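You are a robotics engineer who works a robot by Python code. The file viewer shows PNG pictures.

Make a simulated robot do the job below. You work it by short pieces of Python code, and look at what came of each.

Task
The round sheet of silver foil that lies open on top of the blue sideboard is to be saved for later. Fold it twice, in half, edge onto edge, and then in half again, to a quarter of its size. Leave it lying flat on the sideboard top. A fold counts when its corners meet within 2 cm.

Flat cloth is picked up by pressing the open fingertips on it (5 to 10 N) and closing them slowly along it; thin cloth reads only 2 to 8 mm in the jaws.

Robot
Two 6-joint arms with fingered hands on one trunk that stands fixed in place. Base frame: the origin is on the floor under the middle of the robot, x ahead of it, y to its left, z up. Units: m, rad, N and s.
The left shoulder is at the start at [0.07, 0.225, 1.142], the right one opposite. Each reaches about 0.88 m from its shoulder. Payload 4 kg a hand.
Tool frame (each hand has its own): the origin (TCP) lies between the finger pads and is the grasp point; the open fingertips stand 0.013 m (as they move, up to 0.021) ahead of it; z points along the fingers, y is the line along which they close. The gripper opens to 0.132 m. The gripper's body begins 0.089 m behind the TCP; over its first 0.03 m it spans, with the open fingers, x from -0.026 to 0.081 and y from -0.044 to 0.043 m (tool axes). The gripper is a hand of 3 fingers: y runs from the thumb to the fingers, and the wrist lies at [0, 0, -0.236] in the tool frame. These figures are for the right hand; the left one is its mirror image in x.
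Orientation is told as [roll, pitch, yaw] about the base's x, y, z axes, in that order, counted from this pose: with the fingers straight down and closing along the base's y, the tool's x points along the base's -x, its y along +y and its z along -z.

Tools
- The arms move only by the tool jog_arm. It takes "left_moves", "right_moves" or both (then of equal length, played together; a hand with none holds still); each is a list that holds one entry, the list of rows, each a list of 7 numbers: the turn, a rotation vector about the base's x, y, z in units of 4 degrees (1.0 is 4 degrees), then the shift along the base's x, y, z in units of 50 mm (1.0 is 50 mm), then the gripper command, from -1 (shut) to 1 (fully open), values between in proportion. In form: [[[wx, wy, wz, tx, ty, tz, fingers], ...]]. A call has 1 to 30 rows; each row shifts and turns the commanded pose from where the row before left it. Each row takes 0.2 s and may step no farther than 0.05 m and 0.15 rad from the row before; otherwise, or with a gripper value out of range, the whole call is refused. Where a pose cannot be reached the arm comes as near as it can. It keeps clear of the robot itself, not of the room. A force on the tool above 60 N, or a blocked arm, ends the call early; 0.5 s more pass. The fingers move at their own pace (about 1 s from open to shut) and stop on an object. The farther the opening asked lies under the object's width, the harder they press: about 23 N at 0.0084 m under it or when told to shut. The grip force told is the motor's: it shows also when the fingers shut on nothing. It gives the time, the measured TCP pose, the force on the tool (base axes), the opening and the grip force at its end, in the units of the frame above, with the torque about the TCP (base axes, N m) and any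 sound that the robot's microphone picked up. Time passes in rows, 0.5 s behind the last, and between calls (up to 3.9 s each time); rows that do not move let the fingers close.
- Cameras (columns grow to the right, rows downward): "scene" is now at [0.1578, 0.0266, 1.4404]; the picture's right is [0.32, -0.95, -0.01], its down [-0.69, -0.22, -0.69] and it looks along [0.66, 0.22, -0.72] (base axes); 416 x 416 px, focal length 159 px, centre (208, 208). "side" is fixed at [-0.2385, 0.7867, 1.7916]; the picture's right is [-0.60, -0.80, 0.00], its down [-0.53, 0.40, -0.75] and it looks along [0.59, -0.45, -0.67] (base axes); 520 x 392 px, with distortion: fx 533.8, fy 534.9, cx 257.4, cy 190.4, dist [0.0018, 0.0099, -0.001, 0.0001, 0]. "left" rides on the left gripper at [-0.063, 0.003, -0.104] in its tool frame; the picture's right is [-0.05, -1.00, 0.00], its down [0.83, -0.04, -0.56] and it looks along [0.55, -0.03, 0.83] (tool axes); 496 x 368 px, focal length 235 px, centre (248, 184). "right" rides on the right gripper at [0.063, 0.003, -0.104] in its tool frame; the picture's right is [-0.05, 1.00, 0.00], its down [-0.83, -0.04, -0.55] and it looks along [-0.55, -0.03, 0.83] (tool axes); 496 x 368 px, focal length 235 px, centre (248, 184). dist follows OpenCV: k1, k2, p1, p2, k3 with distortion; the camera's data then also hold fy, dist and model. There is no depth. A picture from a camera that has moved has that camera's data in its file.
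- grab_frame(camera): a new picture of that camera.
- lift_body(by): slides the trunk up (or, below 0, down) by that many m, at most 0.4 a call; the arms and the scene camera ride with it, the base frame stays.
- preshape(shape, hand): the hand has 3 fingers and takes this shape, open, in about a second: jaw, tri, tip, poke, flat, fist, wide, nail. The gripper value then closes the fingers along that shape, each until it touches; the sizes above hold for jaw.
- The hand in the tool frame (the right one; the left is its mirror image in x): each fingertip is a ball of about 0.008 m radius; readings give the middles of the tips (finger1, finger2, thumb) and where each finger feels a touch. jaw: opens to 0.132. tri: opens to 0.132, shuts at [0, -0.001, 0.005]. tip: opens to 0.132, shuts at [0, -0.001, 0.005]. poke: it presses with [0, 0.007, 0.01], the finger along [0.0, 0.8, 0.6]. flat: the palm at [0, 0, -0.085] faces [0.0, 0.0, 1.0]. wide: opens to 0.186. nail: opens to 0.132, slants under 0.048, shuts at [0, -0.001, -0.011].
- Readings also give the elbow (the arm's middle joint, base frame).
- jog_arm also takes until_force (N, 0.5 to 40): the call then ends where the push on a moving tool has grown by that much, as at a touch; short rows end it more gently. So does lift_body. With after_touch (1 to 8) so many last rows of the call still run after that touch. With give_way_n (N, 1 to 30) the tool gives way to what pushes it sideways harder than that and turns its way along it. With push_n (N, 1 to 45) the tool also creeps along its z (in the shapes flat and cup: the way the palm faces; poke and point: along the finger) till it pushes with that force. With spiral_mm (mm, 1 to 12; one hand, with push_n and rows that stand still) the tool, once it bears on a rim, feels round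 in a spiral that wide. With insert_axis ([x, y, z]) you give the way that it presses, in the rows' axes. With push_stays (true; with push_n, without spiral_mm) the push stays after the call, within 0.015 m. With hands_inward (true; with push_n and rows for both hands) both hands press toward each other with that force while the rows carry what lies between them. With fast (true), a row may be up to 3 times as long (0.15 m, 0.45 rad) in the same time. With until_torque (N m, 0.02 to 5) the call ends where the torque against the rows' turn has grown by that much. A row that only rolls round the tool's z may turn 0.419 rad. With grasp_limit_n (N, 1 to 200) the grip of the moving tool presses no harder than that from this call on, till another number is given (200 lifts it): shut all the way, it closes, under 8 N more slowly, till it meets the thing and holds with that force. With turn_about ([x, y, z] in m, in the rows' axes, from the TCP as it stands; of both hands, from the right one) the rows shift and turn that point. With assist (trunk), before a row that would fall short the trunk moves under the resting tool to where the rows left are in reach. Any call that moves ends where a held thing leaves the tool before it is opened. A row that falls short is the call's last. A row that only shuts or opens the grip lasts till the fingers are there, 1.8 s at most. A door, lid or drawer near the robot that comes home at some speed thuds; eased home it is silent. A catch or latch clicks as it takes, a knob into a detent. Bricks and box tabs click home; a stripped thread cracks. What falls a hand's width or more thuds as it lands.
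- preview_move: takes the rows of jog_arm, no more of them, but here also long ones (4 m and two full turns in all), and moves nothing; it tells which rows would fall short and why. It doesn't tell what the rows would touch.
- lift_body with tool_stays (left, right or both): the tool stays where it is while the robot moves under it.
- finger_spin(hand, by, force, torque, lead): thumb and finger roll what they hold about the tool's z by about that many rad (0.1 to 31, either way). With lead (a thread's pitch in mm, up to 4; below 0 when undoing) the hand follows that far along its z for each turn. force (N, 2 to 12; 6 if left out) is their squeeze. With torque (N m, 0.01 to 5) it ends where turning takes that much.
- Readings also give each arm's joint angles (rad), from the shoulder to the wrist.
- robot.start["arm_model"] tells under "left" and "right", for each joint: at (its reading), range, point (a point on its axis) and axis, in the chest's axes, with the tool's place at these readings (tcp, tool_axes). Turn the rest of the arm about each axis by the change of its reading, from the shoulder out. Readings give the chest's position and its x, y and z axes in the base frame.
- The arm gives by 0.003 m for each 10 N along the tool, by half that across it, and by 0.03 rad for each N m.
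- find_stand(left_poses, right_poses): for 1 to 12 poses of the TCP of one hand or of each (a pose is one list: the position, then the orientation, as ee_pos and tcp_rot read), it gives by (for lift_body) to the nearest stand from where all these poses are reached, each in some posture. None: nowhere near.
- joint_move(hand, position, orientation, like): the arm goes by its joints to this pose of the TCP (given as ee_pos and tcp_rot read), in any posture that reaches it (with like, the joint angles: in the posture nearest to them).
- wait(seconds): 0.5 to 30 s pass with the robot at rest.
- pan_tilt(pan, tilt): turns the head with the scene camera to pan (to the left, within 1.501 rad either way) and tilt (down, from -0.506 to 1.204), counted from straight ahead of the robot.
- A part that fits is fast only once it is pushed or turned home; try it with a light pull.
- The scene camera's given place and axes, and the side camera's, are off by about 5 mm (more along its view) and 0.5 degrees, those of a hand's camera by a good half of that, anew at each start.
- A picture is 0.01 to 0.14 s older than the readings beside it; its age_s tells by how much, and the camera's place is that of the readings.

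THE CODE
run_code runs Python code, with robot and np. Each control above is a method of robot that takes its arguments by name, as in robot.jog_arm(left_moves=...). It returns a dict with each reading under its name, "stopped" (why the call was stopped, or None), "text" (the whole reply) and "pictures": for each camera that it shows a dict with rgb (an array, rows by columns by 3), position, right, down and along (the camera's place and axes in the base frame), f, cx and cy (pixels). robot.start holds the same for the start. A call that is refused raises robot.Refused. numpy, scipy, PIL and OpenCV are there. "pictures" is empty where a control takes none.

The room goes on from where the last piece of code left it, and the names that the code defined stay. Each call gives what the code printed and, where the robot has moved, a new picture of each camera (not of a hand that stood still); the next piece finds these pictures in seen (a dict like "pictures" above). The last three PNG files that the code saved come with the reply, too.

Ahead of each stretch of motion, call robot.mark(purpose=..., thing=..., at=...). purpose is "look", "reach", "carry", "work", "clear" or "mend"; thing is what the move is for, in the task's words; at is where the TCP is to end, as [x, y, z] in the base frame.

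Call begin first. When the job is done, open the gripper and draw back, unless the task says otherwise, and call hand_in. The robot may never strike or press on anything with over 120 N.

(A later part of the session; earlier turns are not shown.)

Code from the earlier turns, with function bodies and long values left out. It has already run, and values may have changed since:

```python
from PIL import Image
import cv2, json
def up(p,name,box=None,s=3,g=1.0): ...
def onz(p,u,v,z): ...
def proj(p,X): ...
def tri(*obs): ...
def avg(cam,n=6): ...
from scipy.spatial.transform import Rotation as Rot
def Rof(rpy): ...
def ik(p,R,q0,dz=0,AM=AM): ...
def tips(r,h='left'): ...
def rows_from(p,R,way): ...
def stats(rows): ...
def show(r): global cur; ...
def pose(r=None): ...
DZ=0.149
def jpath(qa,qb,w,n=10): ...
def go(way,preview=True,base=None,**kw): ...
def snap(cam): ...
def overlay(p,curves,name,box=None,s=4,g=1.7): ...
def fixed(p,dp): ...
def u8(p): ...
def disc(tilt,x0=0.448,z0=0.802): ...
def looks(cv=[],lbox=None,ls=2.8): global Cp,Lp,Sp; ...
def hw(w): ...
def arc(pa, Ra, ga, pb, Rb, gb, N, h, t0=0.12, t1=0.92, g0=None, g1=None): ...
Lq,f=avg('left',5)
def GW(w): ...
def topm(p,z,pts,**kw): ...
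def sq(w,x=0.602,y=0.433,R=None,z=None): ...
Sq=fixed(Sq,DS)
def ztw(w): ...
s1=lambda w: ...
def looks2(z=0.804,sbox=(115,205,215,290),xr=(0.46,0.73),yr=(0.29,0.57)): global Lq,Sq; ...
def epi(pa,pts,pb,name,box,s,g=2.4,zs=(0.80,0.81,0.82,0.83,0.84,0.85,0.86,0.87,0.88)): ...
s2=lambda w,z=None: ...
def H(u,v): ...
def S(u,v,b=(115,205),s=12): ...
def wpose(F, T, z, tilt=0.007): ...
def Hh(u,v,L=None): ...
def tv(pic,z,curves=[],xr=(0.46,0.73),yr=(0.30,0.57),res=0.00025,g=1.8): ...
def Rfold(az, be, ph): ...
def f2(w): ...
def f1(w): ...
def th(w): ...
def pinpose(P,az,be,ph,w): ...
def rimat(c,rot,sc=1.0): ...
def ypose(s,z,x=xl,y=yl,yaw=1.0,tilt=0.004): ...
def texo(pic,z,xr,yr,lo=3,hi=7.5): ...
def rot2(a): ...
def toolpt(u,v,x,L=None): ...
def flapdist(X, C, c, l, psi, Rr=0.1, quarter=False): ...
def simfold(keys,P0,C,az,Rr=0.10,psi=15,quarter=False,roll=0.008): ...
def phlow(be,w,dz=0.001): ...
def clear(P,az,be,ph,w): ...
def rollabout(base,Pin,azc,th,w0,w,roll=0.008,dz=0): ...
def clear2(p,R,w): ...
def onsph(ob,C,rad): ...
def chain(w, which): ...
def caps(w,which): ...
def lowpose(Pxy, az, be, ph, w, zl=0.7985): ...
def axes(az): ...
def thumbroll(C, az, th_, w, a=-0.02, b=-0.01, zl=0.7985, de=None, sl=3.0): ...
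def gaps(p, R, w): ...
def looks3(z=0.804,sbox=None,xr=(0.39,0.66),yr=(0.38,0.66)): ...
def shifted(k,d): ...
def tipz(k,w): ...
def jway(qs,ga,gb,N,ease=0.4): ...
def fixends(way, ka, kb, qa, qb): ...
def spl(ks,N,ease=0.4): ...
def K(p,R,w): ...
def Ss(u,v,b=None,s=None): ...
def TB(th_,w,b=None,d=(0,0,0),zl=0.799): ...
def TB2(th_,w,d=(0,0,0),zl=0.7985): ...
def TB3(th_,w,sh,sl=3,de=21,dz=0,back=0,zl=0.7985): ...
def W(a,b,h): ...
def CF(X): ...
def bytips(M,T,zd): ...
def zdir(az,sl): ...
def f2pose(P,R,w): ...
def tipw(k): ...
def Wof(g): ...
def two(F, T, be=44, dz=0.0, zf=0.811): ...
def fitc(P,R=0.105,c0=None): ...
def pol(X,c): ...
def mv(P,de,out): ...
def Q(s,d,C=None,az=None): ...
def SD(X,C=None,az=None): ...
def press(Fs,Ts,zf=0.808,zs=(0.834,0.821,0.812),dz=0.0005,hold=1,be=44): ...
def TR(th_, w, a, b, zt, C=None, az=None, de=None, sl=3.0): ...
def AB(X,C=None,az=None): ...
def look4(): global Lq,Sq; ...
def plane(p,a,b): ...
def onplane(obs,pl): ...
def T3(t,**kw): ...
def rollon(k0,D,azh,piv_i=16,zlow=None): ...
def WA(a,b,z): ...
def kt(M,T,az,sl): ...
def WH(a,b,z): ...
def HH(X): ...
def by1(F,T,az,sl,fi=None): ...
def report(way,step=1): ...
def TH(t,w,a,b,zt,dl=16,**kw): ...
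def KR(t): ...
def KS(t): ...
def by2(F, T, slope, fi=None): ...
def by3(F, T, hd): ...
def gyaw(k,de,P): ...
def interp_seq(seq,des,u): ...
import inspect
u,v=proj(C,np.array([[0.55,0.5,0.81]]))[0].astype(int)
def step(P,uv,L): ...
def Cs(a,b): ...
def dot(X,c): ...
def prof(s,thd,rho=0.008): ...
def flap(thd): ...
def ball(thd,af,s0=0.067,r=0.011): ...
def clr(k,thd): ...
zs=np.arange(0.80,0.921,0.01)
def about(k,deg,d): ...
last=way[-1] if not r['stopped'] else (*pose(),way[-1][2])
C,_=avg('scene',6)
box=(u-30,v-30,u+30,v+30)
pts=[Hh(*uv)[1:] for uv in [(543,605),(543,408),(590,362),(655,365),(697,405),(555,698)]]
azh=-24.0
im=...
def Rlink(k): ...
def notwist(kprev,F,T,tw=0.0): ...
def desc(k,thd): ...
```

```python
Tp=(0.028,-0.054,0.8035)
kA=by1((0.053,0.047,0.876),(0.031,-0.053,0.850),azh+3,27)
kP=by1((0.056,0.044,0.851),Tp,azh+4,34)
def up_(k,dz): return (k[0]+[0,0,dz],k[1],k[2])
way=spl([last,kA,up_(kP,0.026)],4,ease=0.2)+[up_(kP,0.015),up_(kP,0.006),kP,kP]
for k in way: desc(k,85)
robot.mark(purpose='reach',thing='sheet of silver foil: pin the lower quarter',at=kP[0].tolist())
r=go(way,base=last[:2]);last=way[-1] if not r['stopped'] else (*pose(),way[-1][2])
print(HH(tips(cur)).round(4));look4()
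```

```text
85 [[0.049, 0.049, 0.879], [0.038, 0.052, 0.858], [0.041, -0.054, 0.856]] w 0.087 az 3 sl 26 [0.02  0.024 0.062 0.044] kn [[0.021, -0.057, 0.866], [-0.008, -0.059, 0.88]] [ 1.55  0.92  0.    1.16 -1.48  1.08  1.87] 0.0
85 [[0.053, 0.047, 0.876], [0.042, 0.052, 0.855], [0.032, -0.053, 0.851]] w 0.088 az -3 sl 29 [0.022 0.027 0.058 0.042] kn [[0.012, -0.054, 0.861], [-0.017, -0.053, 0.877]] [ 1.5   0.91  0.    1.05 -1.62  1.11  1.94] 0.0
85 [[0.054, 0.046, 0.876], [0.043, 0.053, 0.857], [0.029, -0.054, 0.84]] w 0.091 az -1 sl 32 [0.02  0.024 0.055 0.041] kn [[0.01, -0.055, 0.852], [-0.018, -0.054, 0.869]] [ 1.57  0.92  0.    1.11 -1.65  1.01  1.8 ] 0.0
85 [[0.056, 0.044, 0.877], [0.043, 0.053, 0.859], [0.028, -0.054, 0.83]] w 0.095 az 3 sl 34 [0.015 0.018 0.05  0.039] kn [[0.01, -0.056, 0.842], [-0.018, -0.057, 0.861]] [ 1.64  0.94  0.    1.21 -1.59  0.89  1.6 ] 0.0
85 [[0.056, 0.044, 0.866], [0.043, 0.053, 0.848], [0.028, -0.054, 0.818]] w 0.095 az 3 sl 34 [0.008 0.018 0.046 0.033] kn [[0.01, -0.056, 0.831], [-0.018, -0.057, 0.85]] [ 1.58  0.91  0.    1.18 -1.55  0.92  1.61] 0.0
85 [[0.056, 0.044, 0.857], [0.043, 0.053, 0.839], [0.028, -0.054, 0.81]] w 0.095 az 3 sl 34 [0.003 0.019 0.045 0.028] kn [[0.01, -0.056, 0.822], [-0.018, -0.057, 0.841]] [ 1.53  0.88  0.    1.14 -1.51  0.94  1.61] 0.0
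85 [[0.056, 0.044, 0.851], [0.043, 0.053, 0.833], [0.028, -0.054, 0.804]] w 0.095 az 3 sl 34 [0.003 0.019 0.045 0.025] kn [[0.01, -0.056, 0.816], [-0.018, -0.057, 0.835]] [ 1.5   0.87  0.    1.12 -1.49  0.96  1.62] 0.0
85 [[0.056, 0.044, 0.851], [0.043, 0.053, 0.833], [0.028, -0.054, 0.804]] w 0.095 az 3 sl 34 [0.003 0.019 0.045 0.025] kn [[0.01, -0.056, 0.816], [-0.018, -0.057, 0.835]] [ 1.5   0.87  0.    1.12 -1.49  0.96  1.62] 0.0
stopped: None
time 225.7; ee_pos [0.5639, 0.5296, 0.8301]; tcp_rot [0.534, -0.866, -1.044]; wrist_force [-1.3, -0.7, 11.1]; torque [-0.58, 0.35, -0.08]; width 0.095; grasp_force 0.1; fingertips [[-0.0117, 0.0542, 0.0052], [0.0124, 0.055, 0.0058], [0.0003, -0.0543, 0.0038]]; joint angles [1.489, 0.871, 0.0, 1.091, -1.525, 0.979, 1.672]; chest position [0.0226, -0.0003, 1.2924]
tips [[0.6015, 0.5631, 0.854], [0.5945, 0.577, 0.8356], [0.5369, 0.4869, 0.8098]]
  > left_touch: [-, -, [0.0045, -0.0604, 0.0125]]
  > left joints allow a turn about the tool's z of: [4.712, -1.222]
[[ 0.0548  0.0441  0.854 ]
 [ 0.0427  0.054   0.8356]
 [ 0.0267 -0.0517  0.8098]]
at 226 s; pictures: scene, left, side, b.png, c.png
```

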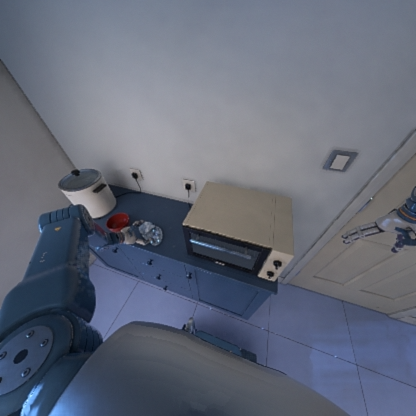

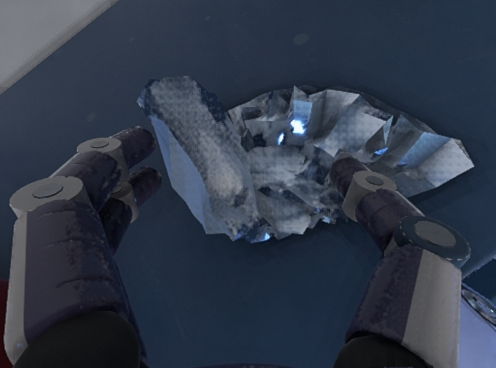

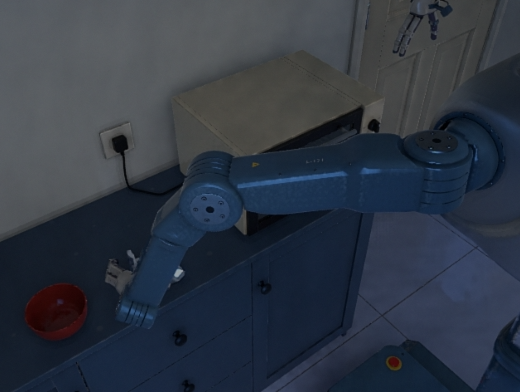

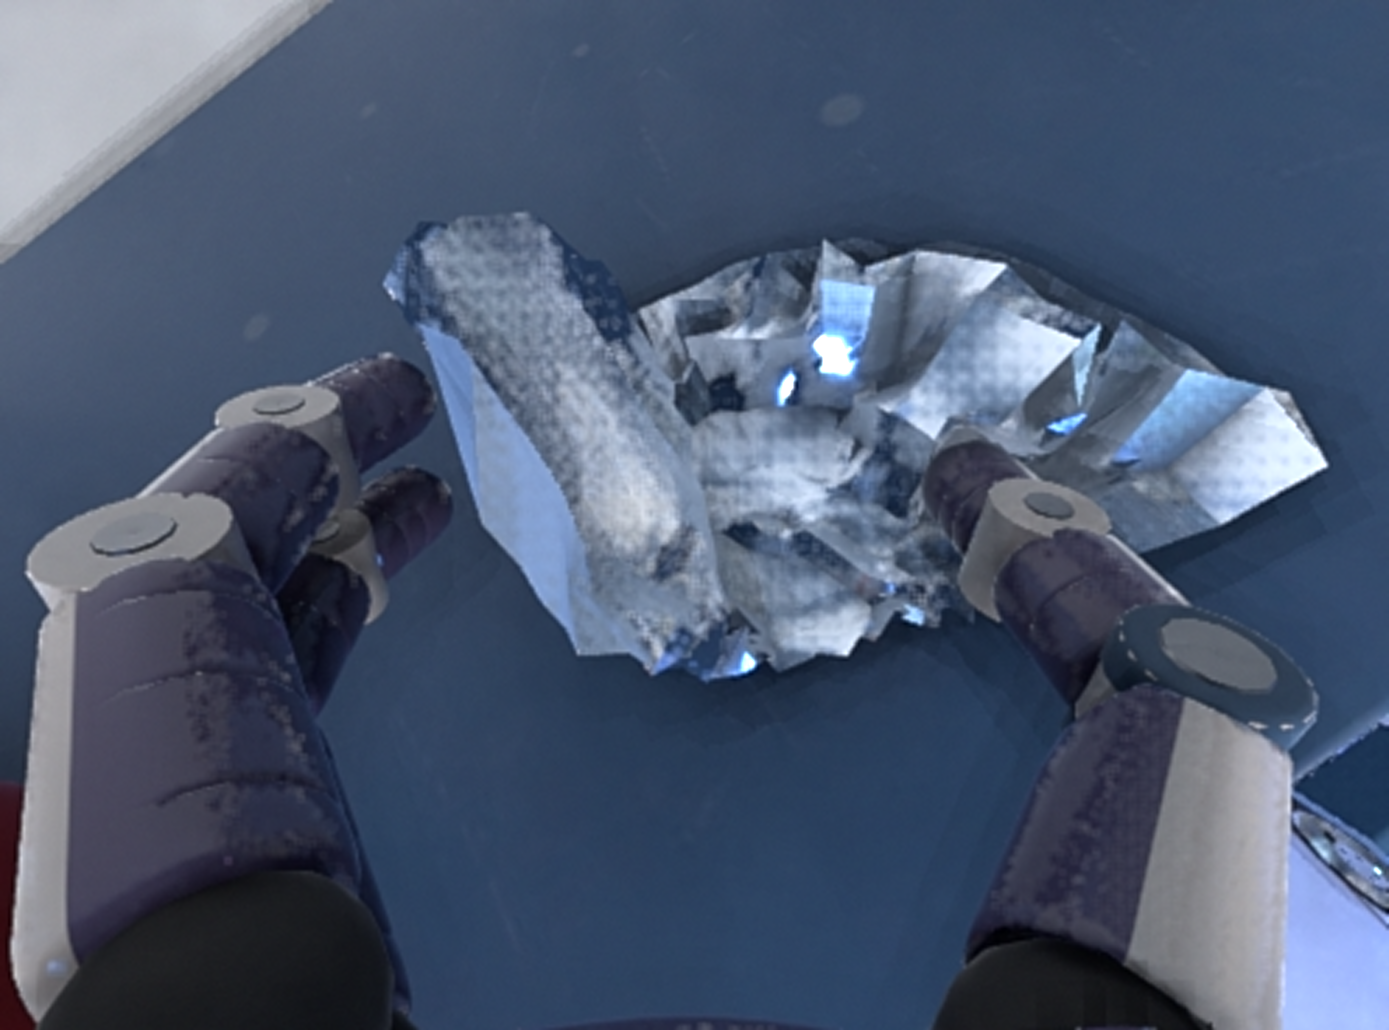

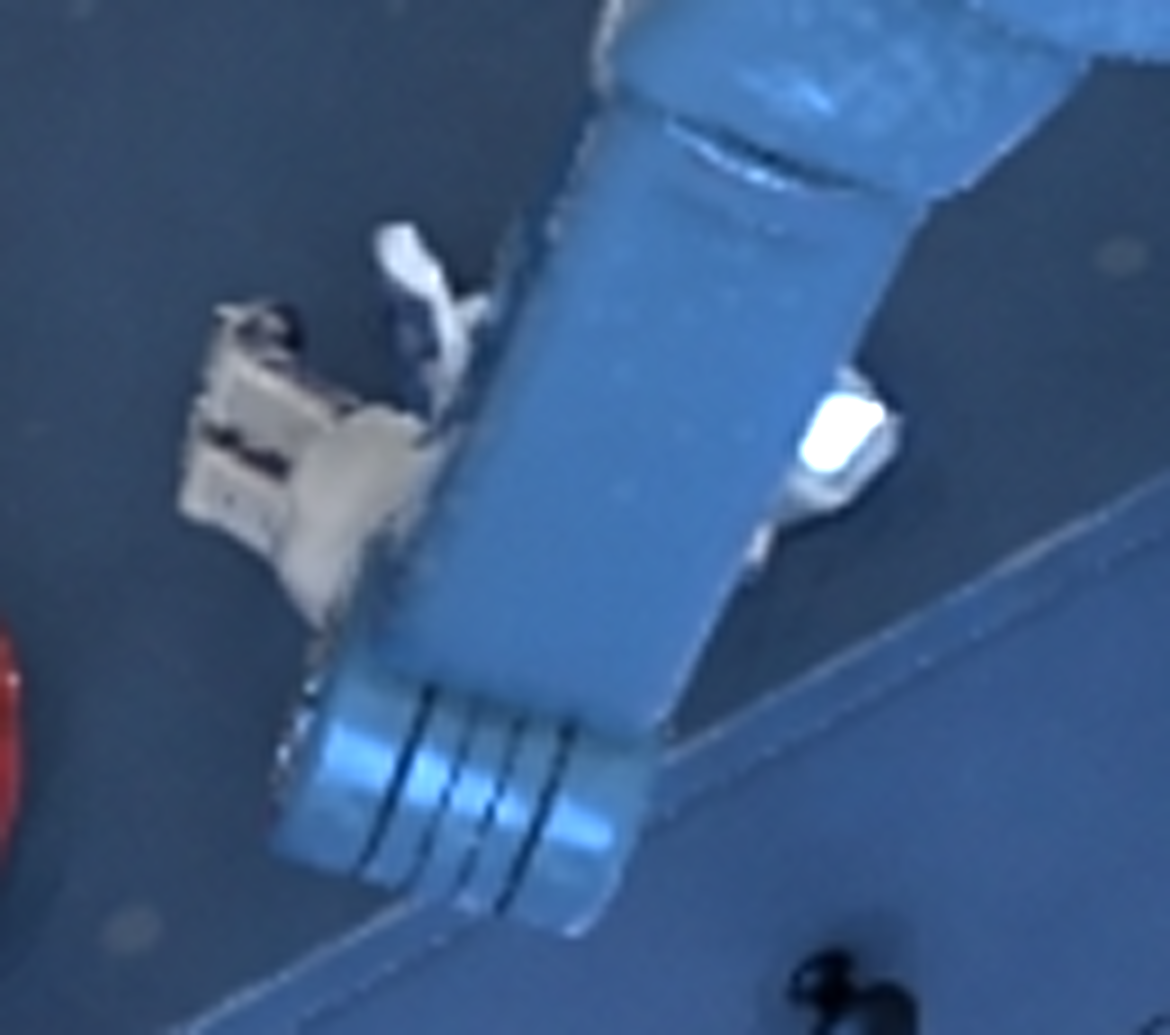

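```python
for a,b in [((1325,465),(885,420)),((1325,465),(898,440)),((1285,392),(848,368)),((1222,523),(830,505))]:
    X,e=tri(Hh(*a),Ss(*b));print(a,b,HH(X).round(4),np.round(e,4))
for uv,zz in [((1325,465),(0.807,0.82,0.83)),((1222,523),(0.807,0.82)),((1140,553),(0.807,)),((925,622),(0.807,)),((848,655),(0.807,0.815)),((778,668),(0.807,0.815)),((708,682),(0.812,0.82)),((652,675),(0.835,0.84)),((578,655),(0.855,0.865)),((483,523),(0.885,0.895)),((385,287),(0.885,)),((635,308),(0.807,)),((830,245),(0.807,0.82)),((1005,262),(0.807,0.82))]:
    print(uv,[HH(onz(*Hh(*uv),z))[0].round(4).tolist() for z in zz])
print(HH(Lq['position']))
pts=[Hh(*uv)[1:] for uv in [(1325,465),(1285,392),(1222,523),(483,523),(385,287),(525,213)]]
epi(Lq,pts,Sq,'c.png',(105,235,205,305),12,zs=zs)
```

```text
(1325, 465) (885, 420) [[ 0.013  -0.0993  0.8279]] [0.004 0.004]
(1325, 465) (898, 440) [[ 0.0139 -0.1028  0.8201]] [0.0025 0.0025]
(1285, 392) (848, 368) [[ 0.0216 -0.0923  0.8399]] [0.0042 0.0042]
(1222, 523) (830, 505) [[ 0.0073 -0.0858  0.8125]] [0.0018 0.0018]
(1325, 465) [[0.0156, -0.1087, 0.807], [0.0121, -0.1006, 0.82], [0.0094, -0.0943, 0.83]]
(1222, 523) [[0.0097, -0.0901, 0.807], [0.0068, -0.0838, 0.82]]
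(1140, 553) [[0.0078, -0.076, 0.807]]
(925, 622) [[0.0041, -0.037, 0.807]]
(848, 655) [[0.0011, -0.0215, 0.807], [-0.0002, -0.0219, 0.815]]
(778, 668) [[0.0015, -0.0077, 0.807], [0.0002, -0.0089, 0.815]]
(708, 682) [[0.0009, 0.0055, 0.812], [-0.0004, 0.0034, 0.82]]
(652, 675) [[0.0001, 0.0087, 0.835], [-0.0008, 0.0069, 0.84]]
(578, 655) [[0.0012, 0.012, 0.855], [-0.0014, 0.0073, 0.865]]
(483, 523) [[0.0088, 0.0068, 0.885], [0.0034, 0.0004, 0.895]]
(385, 287) [[0.0449, 0.0194, 0.885]]
(635, 308) [[0.0994, 0.0095, 0.807]]
(830, 245) [[0.0979, -0.0417, 0.807], [0.0862, -0.0403, 0.82]]
(1005, 262) [[0.0771, -0.0758, 0.807], [0.0675, -0.0709, 0.82]]
[[-0.0197 -0.027   0.9379]]
at 226 s; pictures: c.png
```

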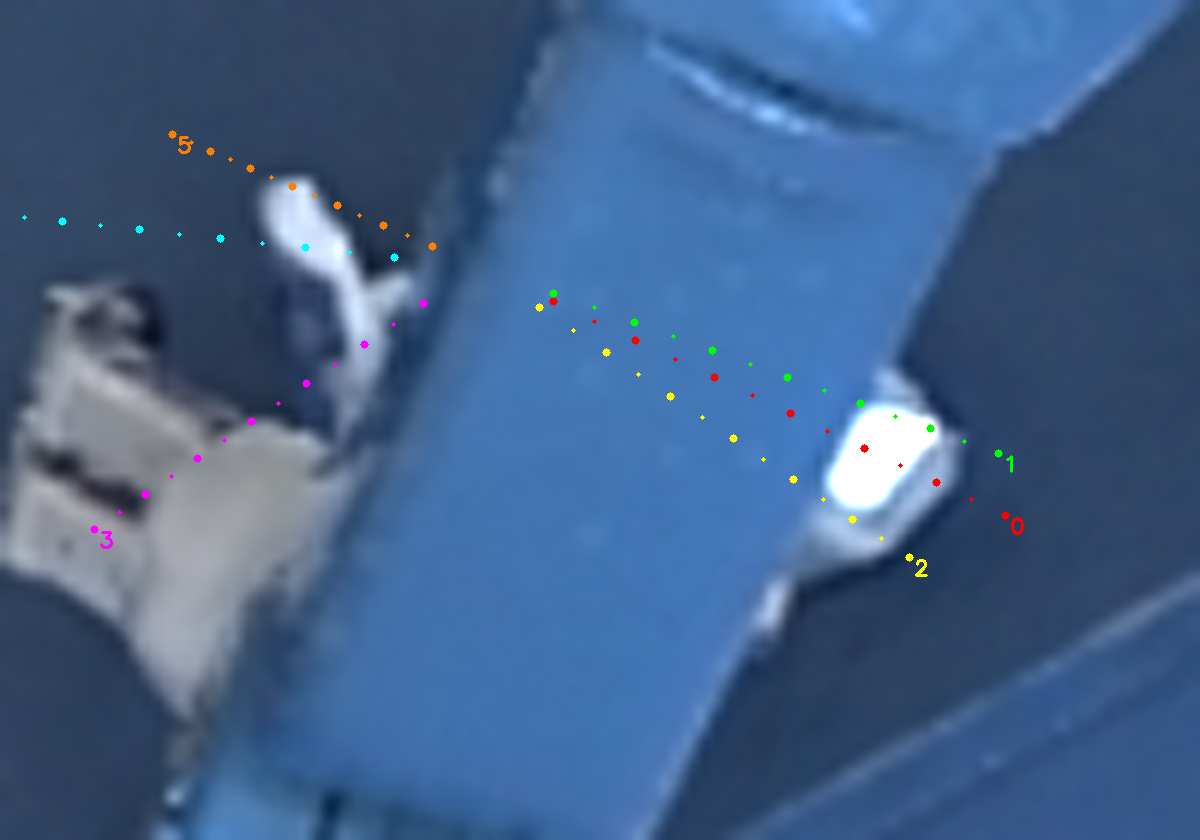

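```python
Oh=WH(0.001,-0.008,0)[:2];azh=-17.5
Tp=HH(tipw(last))[2];print(Tp,HH(tipw(last)).round(4))
k=last;ks=[]
for F,thd in [((0.058,0.038,0.850),85),((0.057,0.029,0.849),85)]+[(ball(t,0.056,0.056),t) for t in (94,103,112,121,130)]:
    k=notwist(k,F,Tp,tw=1.0);ks.append(k);desc(k,thd)
TW=22
way=[about(k,TW*(i+1)/len(ks),(0,0,0)) for i,k in enumerate(ks)]
print(stats(rows_from(last[0],last[1],way)));report(way,2)
```

```text
[ 0.0216 -0.0488  0.8035] [[ 0.0605  0.0454  0.851 ]
 [ 0.0489  0.0563  0.833 ]
 [ 0.0216 -0.0488  0.8035]]
85 [[0.058, 0.038, 0.85], [0.049, 0.049, 0.831], [0.022, -0.049, 0.804]] w 0.087 az -6 sl 29 [0.011 0.026 0.04  0.026] kn [[0.002, -0.049, 0.813], [-0.027, -0.046, 0.829]] [ 1.37  0.83  0.    1.   -1.43  1.13  1.65] 0.0
85 [[0.057, 0.029, 0.849], [0.05, 0.04, 0.829], [0.022, -0.049, 0.804]] w 0.079 az -10 sl 25 [0.009 0.017 0.04  0.027] kn [[0.001, -0.05, 0.811], [-0.029, -0.046, 0.824]] [ 1.25  0.8   0.    0.88 -1.39  1.26  1.68] 0.0
94 [[0.056, 0.02, 0.852], [0.05, 0.033, 0.832], [0.022, -0.049, 0.804]] w 0.073 az -10 sl 23 [0.011 0.015 0.04  0.03 ] kn [[0.0, -0.05, 0.809], [-0.03, -0.048, 0.82]] [ 1.22  0.79  0.    0.86 -1.36  1.31  1.61] 0.0
103 [[0.056, 0.012, 0.854], [0.051, 0.026, 0.835], [0.022, -0.049, 0.804]] w 0.068 az -11 sl 23 [0.013 0.013 0.04  0.032] kn [[0.0, -0.051, 0.808], [-0.031, -0.048, 0.819]] [ 1.23  0.8   0.    0.87 -1.38  1.31  1.54] 0.0
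112 [[0.056, 0.003, 0.854], [0.051, 0.018, 0.836], [0.022, -0.049, 0.804]] w 0.063 az -12 sl 23 [0.015 0.011 0.04  0.034] kn [[0.0, -0.052, 0.806], [-0.031, -0.049, 0.817]] [ 1.26  0.8   0.    0.9  -1.4   1.3   1.46] 0.0
121 [[0.056, -0.005, 0.854], [0.052, 0.011, 0.837], [0.022, -0.049, 0.804]] w 0.057 az -12 sl 25 [0.017 0.009 0.04  0.037] kn [[0.0, -0.053, 0.805], [-0.031, -0.05, 0.816]] [ 1.3   0.81  0.    0.94 -1.44  1.26  1.37] 0.0
130 [[0.056, -0.013, 0.853], [0.051, 0.005, 0.838], [0.022, -0.049, 0.804]] w 0.052 az -10 sl 28 [0.018 0.008 0.039 0.038] kn [[0.0, -0.053, 0.806], [-0.03, -0.052, 0.817]] [ 1.4   0.84  0.    1.06 -1.48  1.15  1.25] 0.0
n 7 max turn 0.107 max step 0.0047
0.087 [[0.053, 0.04, 0.85], [0.043, 0.05, 0.831], [0.022, -0.049, 0.804]] kn [-0.027, -0.049, 0.829] palm [-0.041, -0.003, 0.879] cam [-0.034, -0.023, 0.925] [ 1.4   0.85  0.    1.07 -1.38  1.1   1.6 ] 0.0 ([0.042, 0.023, 0.026, 0.032, 0.095, 0.067], 0.226)
0.073 [[0.044, 0.025, 0.852], [0.036, 0.036, 0.832], [0.022, -0.049, 0.804]] kn [-0.03, -0.056, 0.82] palm [-0.05, -0.014, 0.872] cam [-0.048, -0.036, 0.917] [ 1.33  0.82  0.    1.08 -1.24  1.23  1.46] 0.0 ([0.044, 0.025, 0.017, 0.026, 0.085, 0.062], 0.219)
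0.063 [[0.041, 0.011, 0.854], [0.032, 0.024, 0.836], [0.022, -0.049, 0.804]] kn [-0.029, -0.063, 0.817] palm [-0.051, -0.029, 0.874] cam [-0.048, -0.057, 0.915] [ 1.41  0.84  0.    1.23 -1.16  1.19  1.23] 0.0 ([0.047, 0.029, 0.014, 0.029, 0.081, 0.069], 0.201)
0.052 [[0.04, -0.003, 0.853], [0.029, 0.012, 0.838], [0.022, -0.049, 0.804]] kn [-0.025, -0.072, 0.817] palm [-0.046, -0.048, 0.879] cam [-0.036, -0.08, 0.916] [ 1.55  0.86  0.    1.42 -1.02  1.04  0.94] 0.0 ([0.045, 0.03, 0.015, 0.036, 0.08, 0.079], 0.177)
at 226 s; pictures: none, as the robot has not moved
```

```python
k=last;ks=[]
for F,thd in [((0.059,0.038,0.848),85),((0.059,0.029,0.846),85)]+[(ball(t,0.059,0.053),t) for t in (94,103,112,121,130)]:
    k=notwist(k,F,Tp,tw=2.0 if thd==85 else 1.2);ks.append(k);desc(k,thd)
TW=18
way=[about(k,TW*(i+1)/len(ks),(0,0,0)) for i,k in enumerate(ks)]
print(stats(rows_from(last[0],last[1],way)))
robot.mark(purpose='work',thing='sheet of silver foil: second fold',at=way[-1][0].tolist())
r=go(way,base=last[:2]);last=way[-1] if not r['stopped'] else (*pose(),way[-1][2])
t=WH(*Tp)[:2];Oh=t+Rot.from_euler('z',TW,degrees=True).as_matrix()[:2,:2]@(Oh-t);azh+=TW
print(Oh,azh,HH(tips(cur)).round(4));look4()
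```

```text
85 [[0.059, 0.038, 0.848], [0.048, 0.049, 0.829], [0.022, -0.049, 0.804]] w 0.087 az -6 sl 32 [0.009 0.025 0.04  0.024] kn [[0.002, -0.049, 0.814], [-0.026, -0.047, 0.831]] [ 1.43  0.85  0.    1.05 -1.48  1.05  1.65] 0.0
85 [[0.059, 0.029, 0.846], [0.049, 0.04, 0.827], [0.022, -0.049, 0.804]] w 0.078 az -8 sl 31 [0.006 0.017 0.04  0.024] kn [[0.002, -0.051, 0.813], [-0.027, -0.049, 0.829]] [ 1.4   0.84  0.    1.03 -1.49  1.09  1.65] 0.0
94 [[0.059, 0.02, 0.849], [0.05, 0.033, 0.831], [0.022, -0.049, 0.804]] w 0.073 az -7 sl 31 [0.01  0.015 0.04  0.023] kn [[0.002, -0.052, 0.812], [-0.027, -0.051, 0.828]] [ 1.43  0.85  0.    1.07 -1.49  1.07  1.54] 0.0
103 [[0.059, 0.012, 0.851], [0.05, 0.027, 0.834], [0.022, -0.049, 0.804]] w 0.068 az -6 sl 32 [0.012 0.013 0.04  0.025] kn [[0.001, -0.053, 0.811], [-0.028, -0.053, 0.826]] [ 1.47  0.86  0.    1.11 -1.49  1.04  1.45] 0.0
112 [[0.059, 0.004, 0.852], [0.05, 0.02, 0.836], [0.022, -0.049, 0.804]] w 0.063 az -5 sl 33 [0.014 0.012 0.04  0.025] kn [[0.001, -0.054, 0.81], [-0.028, -0.055, 0.825]] [ 1.51  0.87  0.    1.16 -1.49  1.    1.35] 0.0
121 [[0.059, -0.004, 0.852], [0.05, 0.013, 0.837], [0.022, -0.049, 0.804]] w 0.058 az -4 sl 34 [0.016 0.01  0.04  0.028] kn [[0.001, -0.055, 0.808], [-0.028, -0.057, 0.824]] [ 1.55  0.88  0.    1.22 -1.48  0.94  1.24] 0.0
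130 [[0.059, -0.011, 0.85], [0.049, 0.007, 0.838], [0.022, -0.049, 0.804]] w 0.053 az 0 sl 37 [0.017 0.009 0.036 0.028] kn [[0.002, -0.056, 0.808], [-0.027, -0.06, 0.824]] [ 1.63  0.9   0.    1.32 -1.43  0.82  1.07] 0.0
n 7 max turn 0.113 max step 0.0045
stopped: stopped in row 7 (left hand): the held thing left the tool; the commanded pose is now the measured one
time 228.2; ee_pos [0.5505, 0.5088, 0.8296]; tcp_rot [0.773, -0.571, -1.065]; wrist_force [0.2, 0.9, 6.2]; torque [-0.05, 0.02, -0.02]; width 0.0487; grasp_force 0.1; fingertips [[-0.0122, 0.0336, 0.0059], [0.0115, 0.0331, 0.0051], [0.0002, -0.0301, 0.0034]]; joint angles [1.7, 0.89, 0.0, 1.527, -0.925, 0.785, 0.792]; chest position [0.0229, 0.0, 1.2924]
tips [[0.5751, 0.5226, 0.8524], [0.5646, 0.5397, 0.8398], [0.5398, 0.4886, 0.8098]]
  > left_touch: [-, -, [0.0048, -0.0337, 0.0129]]
  > left joints allow a turn about the tool's z of: [3.84, -2.094]
  > stopped in row 7 (left hand): the held thing left the tool; the commanded pose is now the measured one
[0.51506046 0.53285792] 0.5 [[ 0.0599 -0.0108  0.8524]
 [ 0.0496  0.0064  0.8398]
 [ 0.0243 -0.0445  0.8098]]
at 228 s; pictures: scene, left, side, b.png, c.png
```

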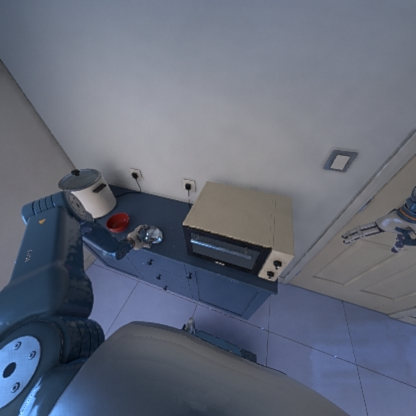

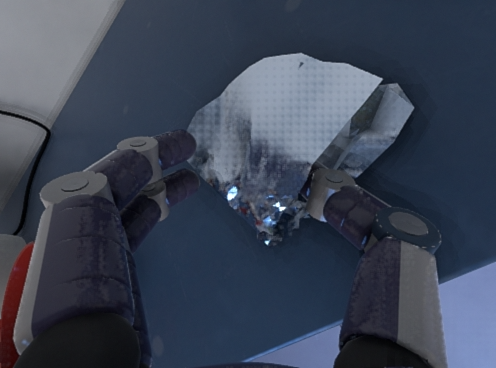

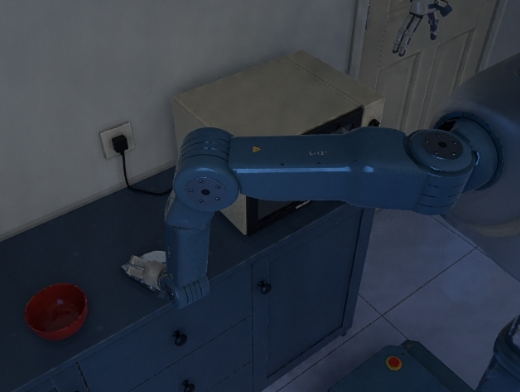

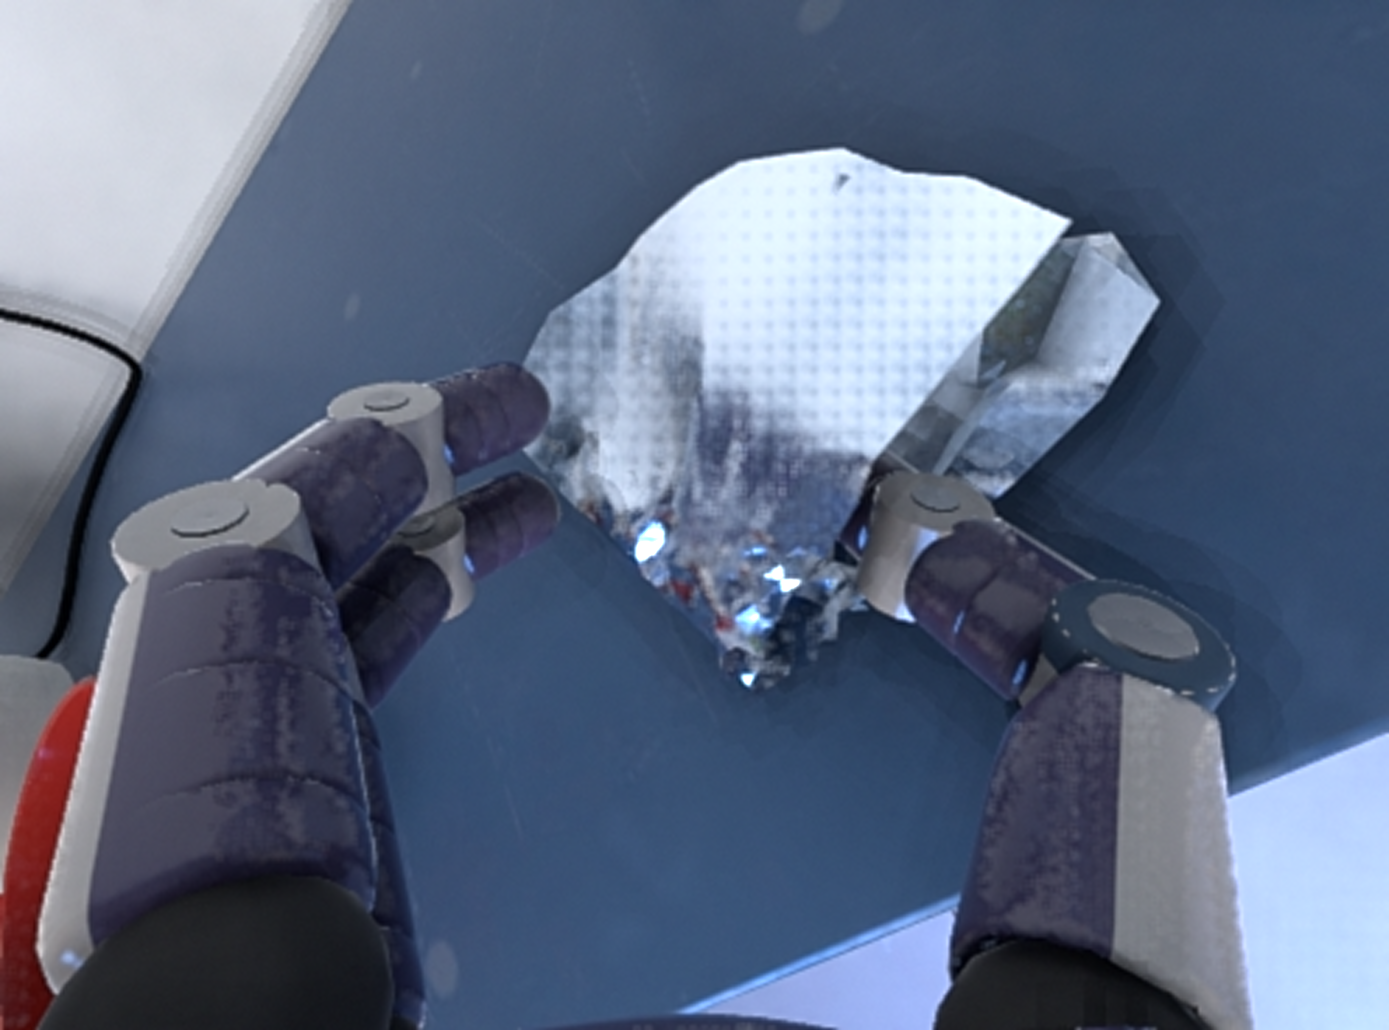

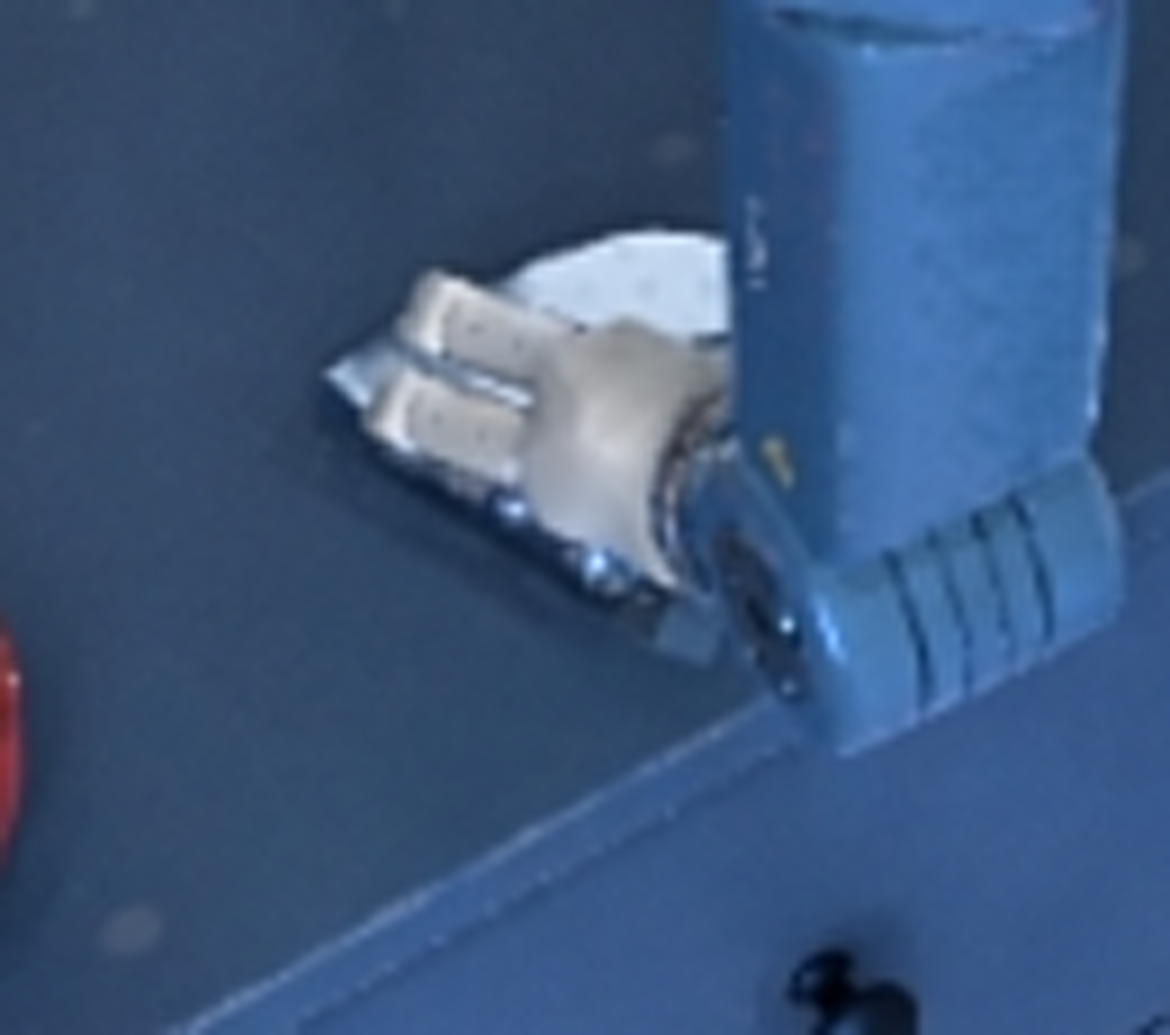

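```python
for uv,zz in [((1160,300),(0.807,0.82,0.83)),((1112,235),(0.82,0.83)),((1072,220),(0.82,0.83,0.84,0.85)),((985,330),(0.82,0.83)),((873,462),(0.82,0.83)),((835,548),(0.82,0.83)),((835,635),(0.807,)),((750,688),(0.81,0.82)),((720,655),(0.81,0.82)),((525,450),(0.81,0.82)),((525,360),(0.81,0.82,0.83)),((1100,402),(0.807,0.815)),((1000,497),(0.807,))]:
    print(uv,[HH(onz(*Hh(*uv),z))[0].round(4).tolist() for z in zz])
print(HH(Lq['position']))
pts=[Hh(*uv)[1:] for uv in [(1072,220),(975,177),(843,149),(740,162),(618,267),(550,312)]]
epi(Lq,pts,Sq,'c.png',(105,235,205,305),12,zs=zs[:8])
C,_=avg('scene',8)
epi(Lq,pts[:4]+[Hh(1160,300)[1:],Hh(1112,235)[1:]],C,'d.png',box,16,g=1.3,zs=zs[:8])
up(Lq,'b.png',box=(170,40,440,260),s=5,g=1.15)
```

```text
(1160, 300) [[0.0184, -0.102, 0.807], [0.014, -0.0985, 0.82], [0.0107, -0.0958, 0.83]]
(1112, 235) [[0.0267, -0.1006, 0.82], [0.0222, -0.0977, 0.83]]
(1072, 220) [[0.0329, -0.0987, 0.82], [0.0279, -0.096, 0.83], [0.0228, -0.0933, 0.84], [0.0178, -0.0905, 0.85]]
(985, 330) [[0.0275, -0.0794, 0.82], [0.0229, -0.0785, 0.83]]
(873, 462) [[0.0211, -0.0527, 0.82], [0.0171, -0.0542, 0.83]]
(835, 548) [[0.0125, -0.0387, 0.82], [0.0093, -0.0415, 0.83]]
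(835, 635) [[0.0025, -0.0258, 0.807]]
(750, 688) [[0.0024, -0.0055, 0.81], [0.0003, -0.0108, 0.82]]
(720, 655) [[0.0115, -0.0027, 0.81], [0.0087, -0.0083, 0.82]]
(525, 450) [[0.0903, 0.023, 0.81], [0.0809, 0.0153, 0.82]]
(525, 360) [[0.114, 0.0106, 0.81], [0.1026, 0.004, 0.82], [0.0912, -0.0026, 0.83]]
(1100, 402) [[0.0103, -0.0859, 0.807], [0.0082, -0.0848, 0.815]]
(1000, 497) [[0.0066, -0.0648, 0.807]]
[[-0.0224 -0.069   0.9298]]
at 228 s; pictures: c.png, d.png, b.png
```

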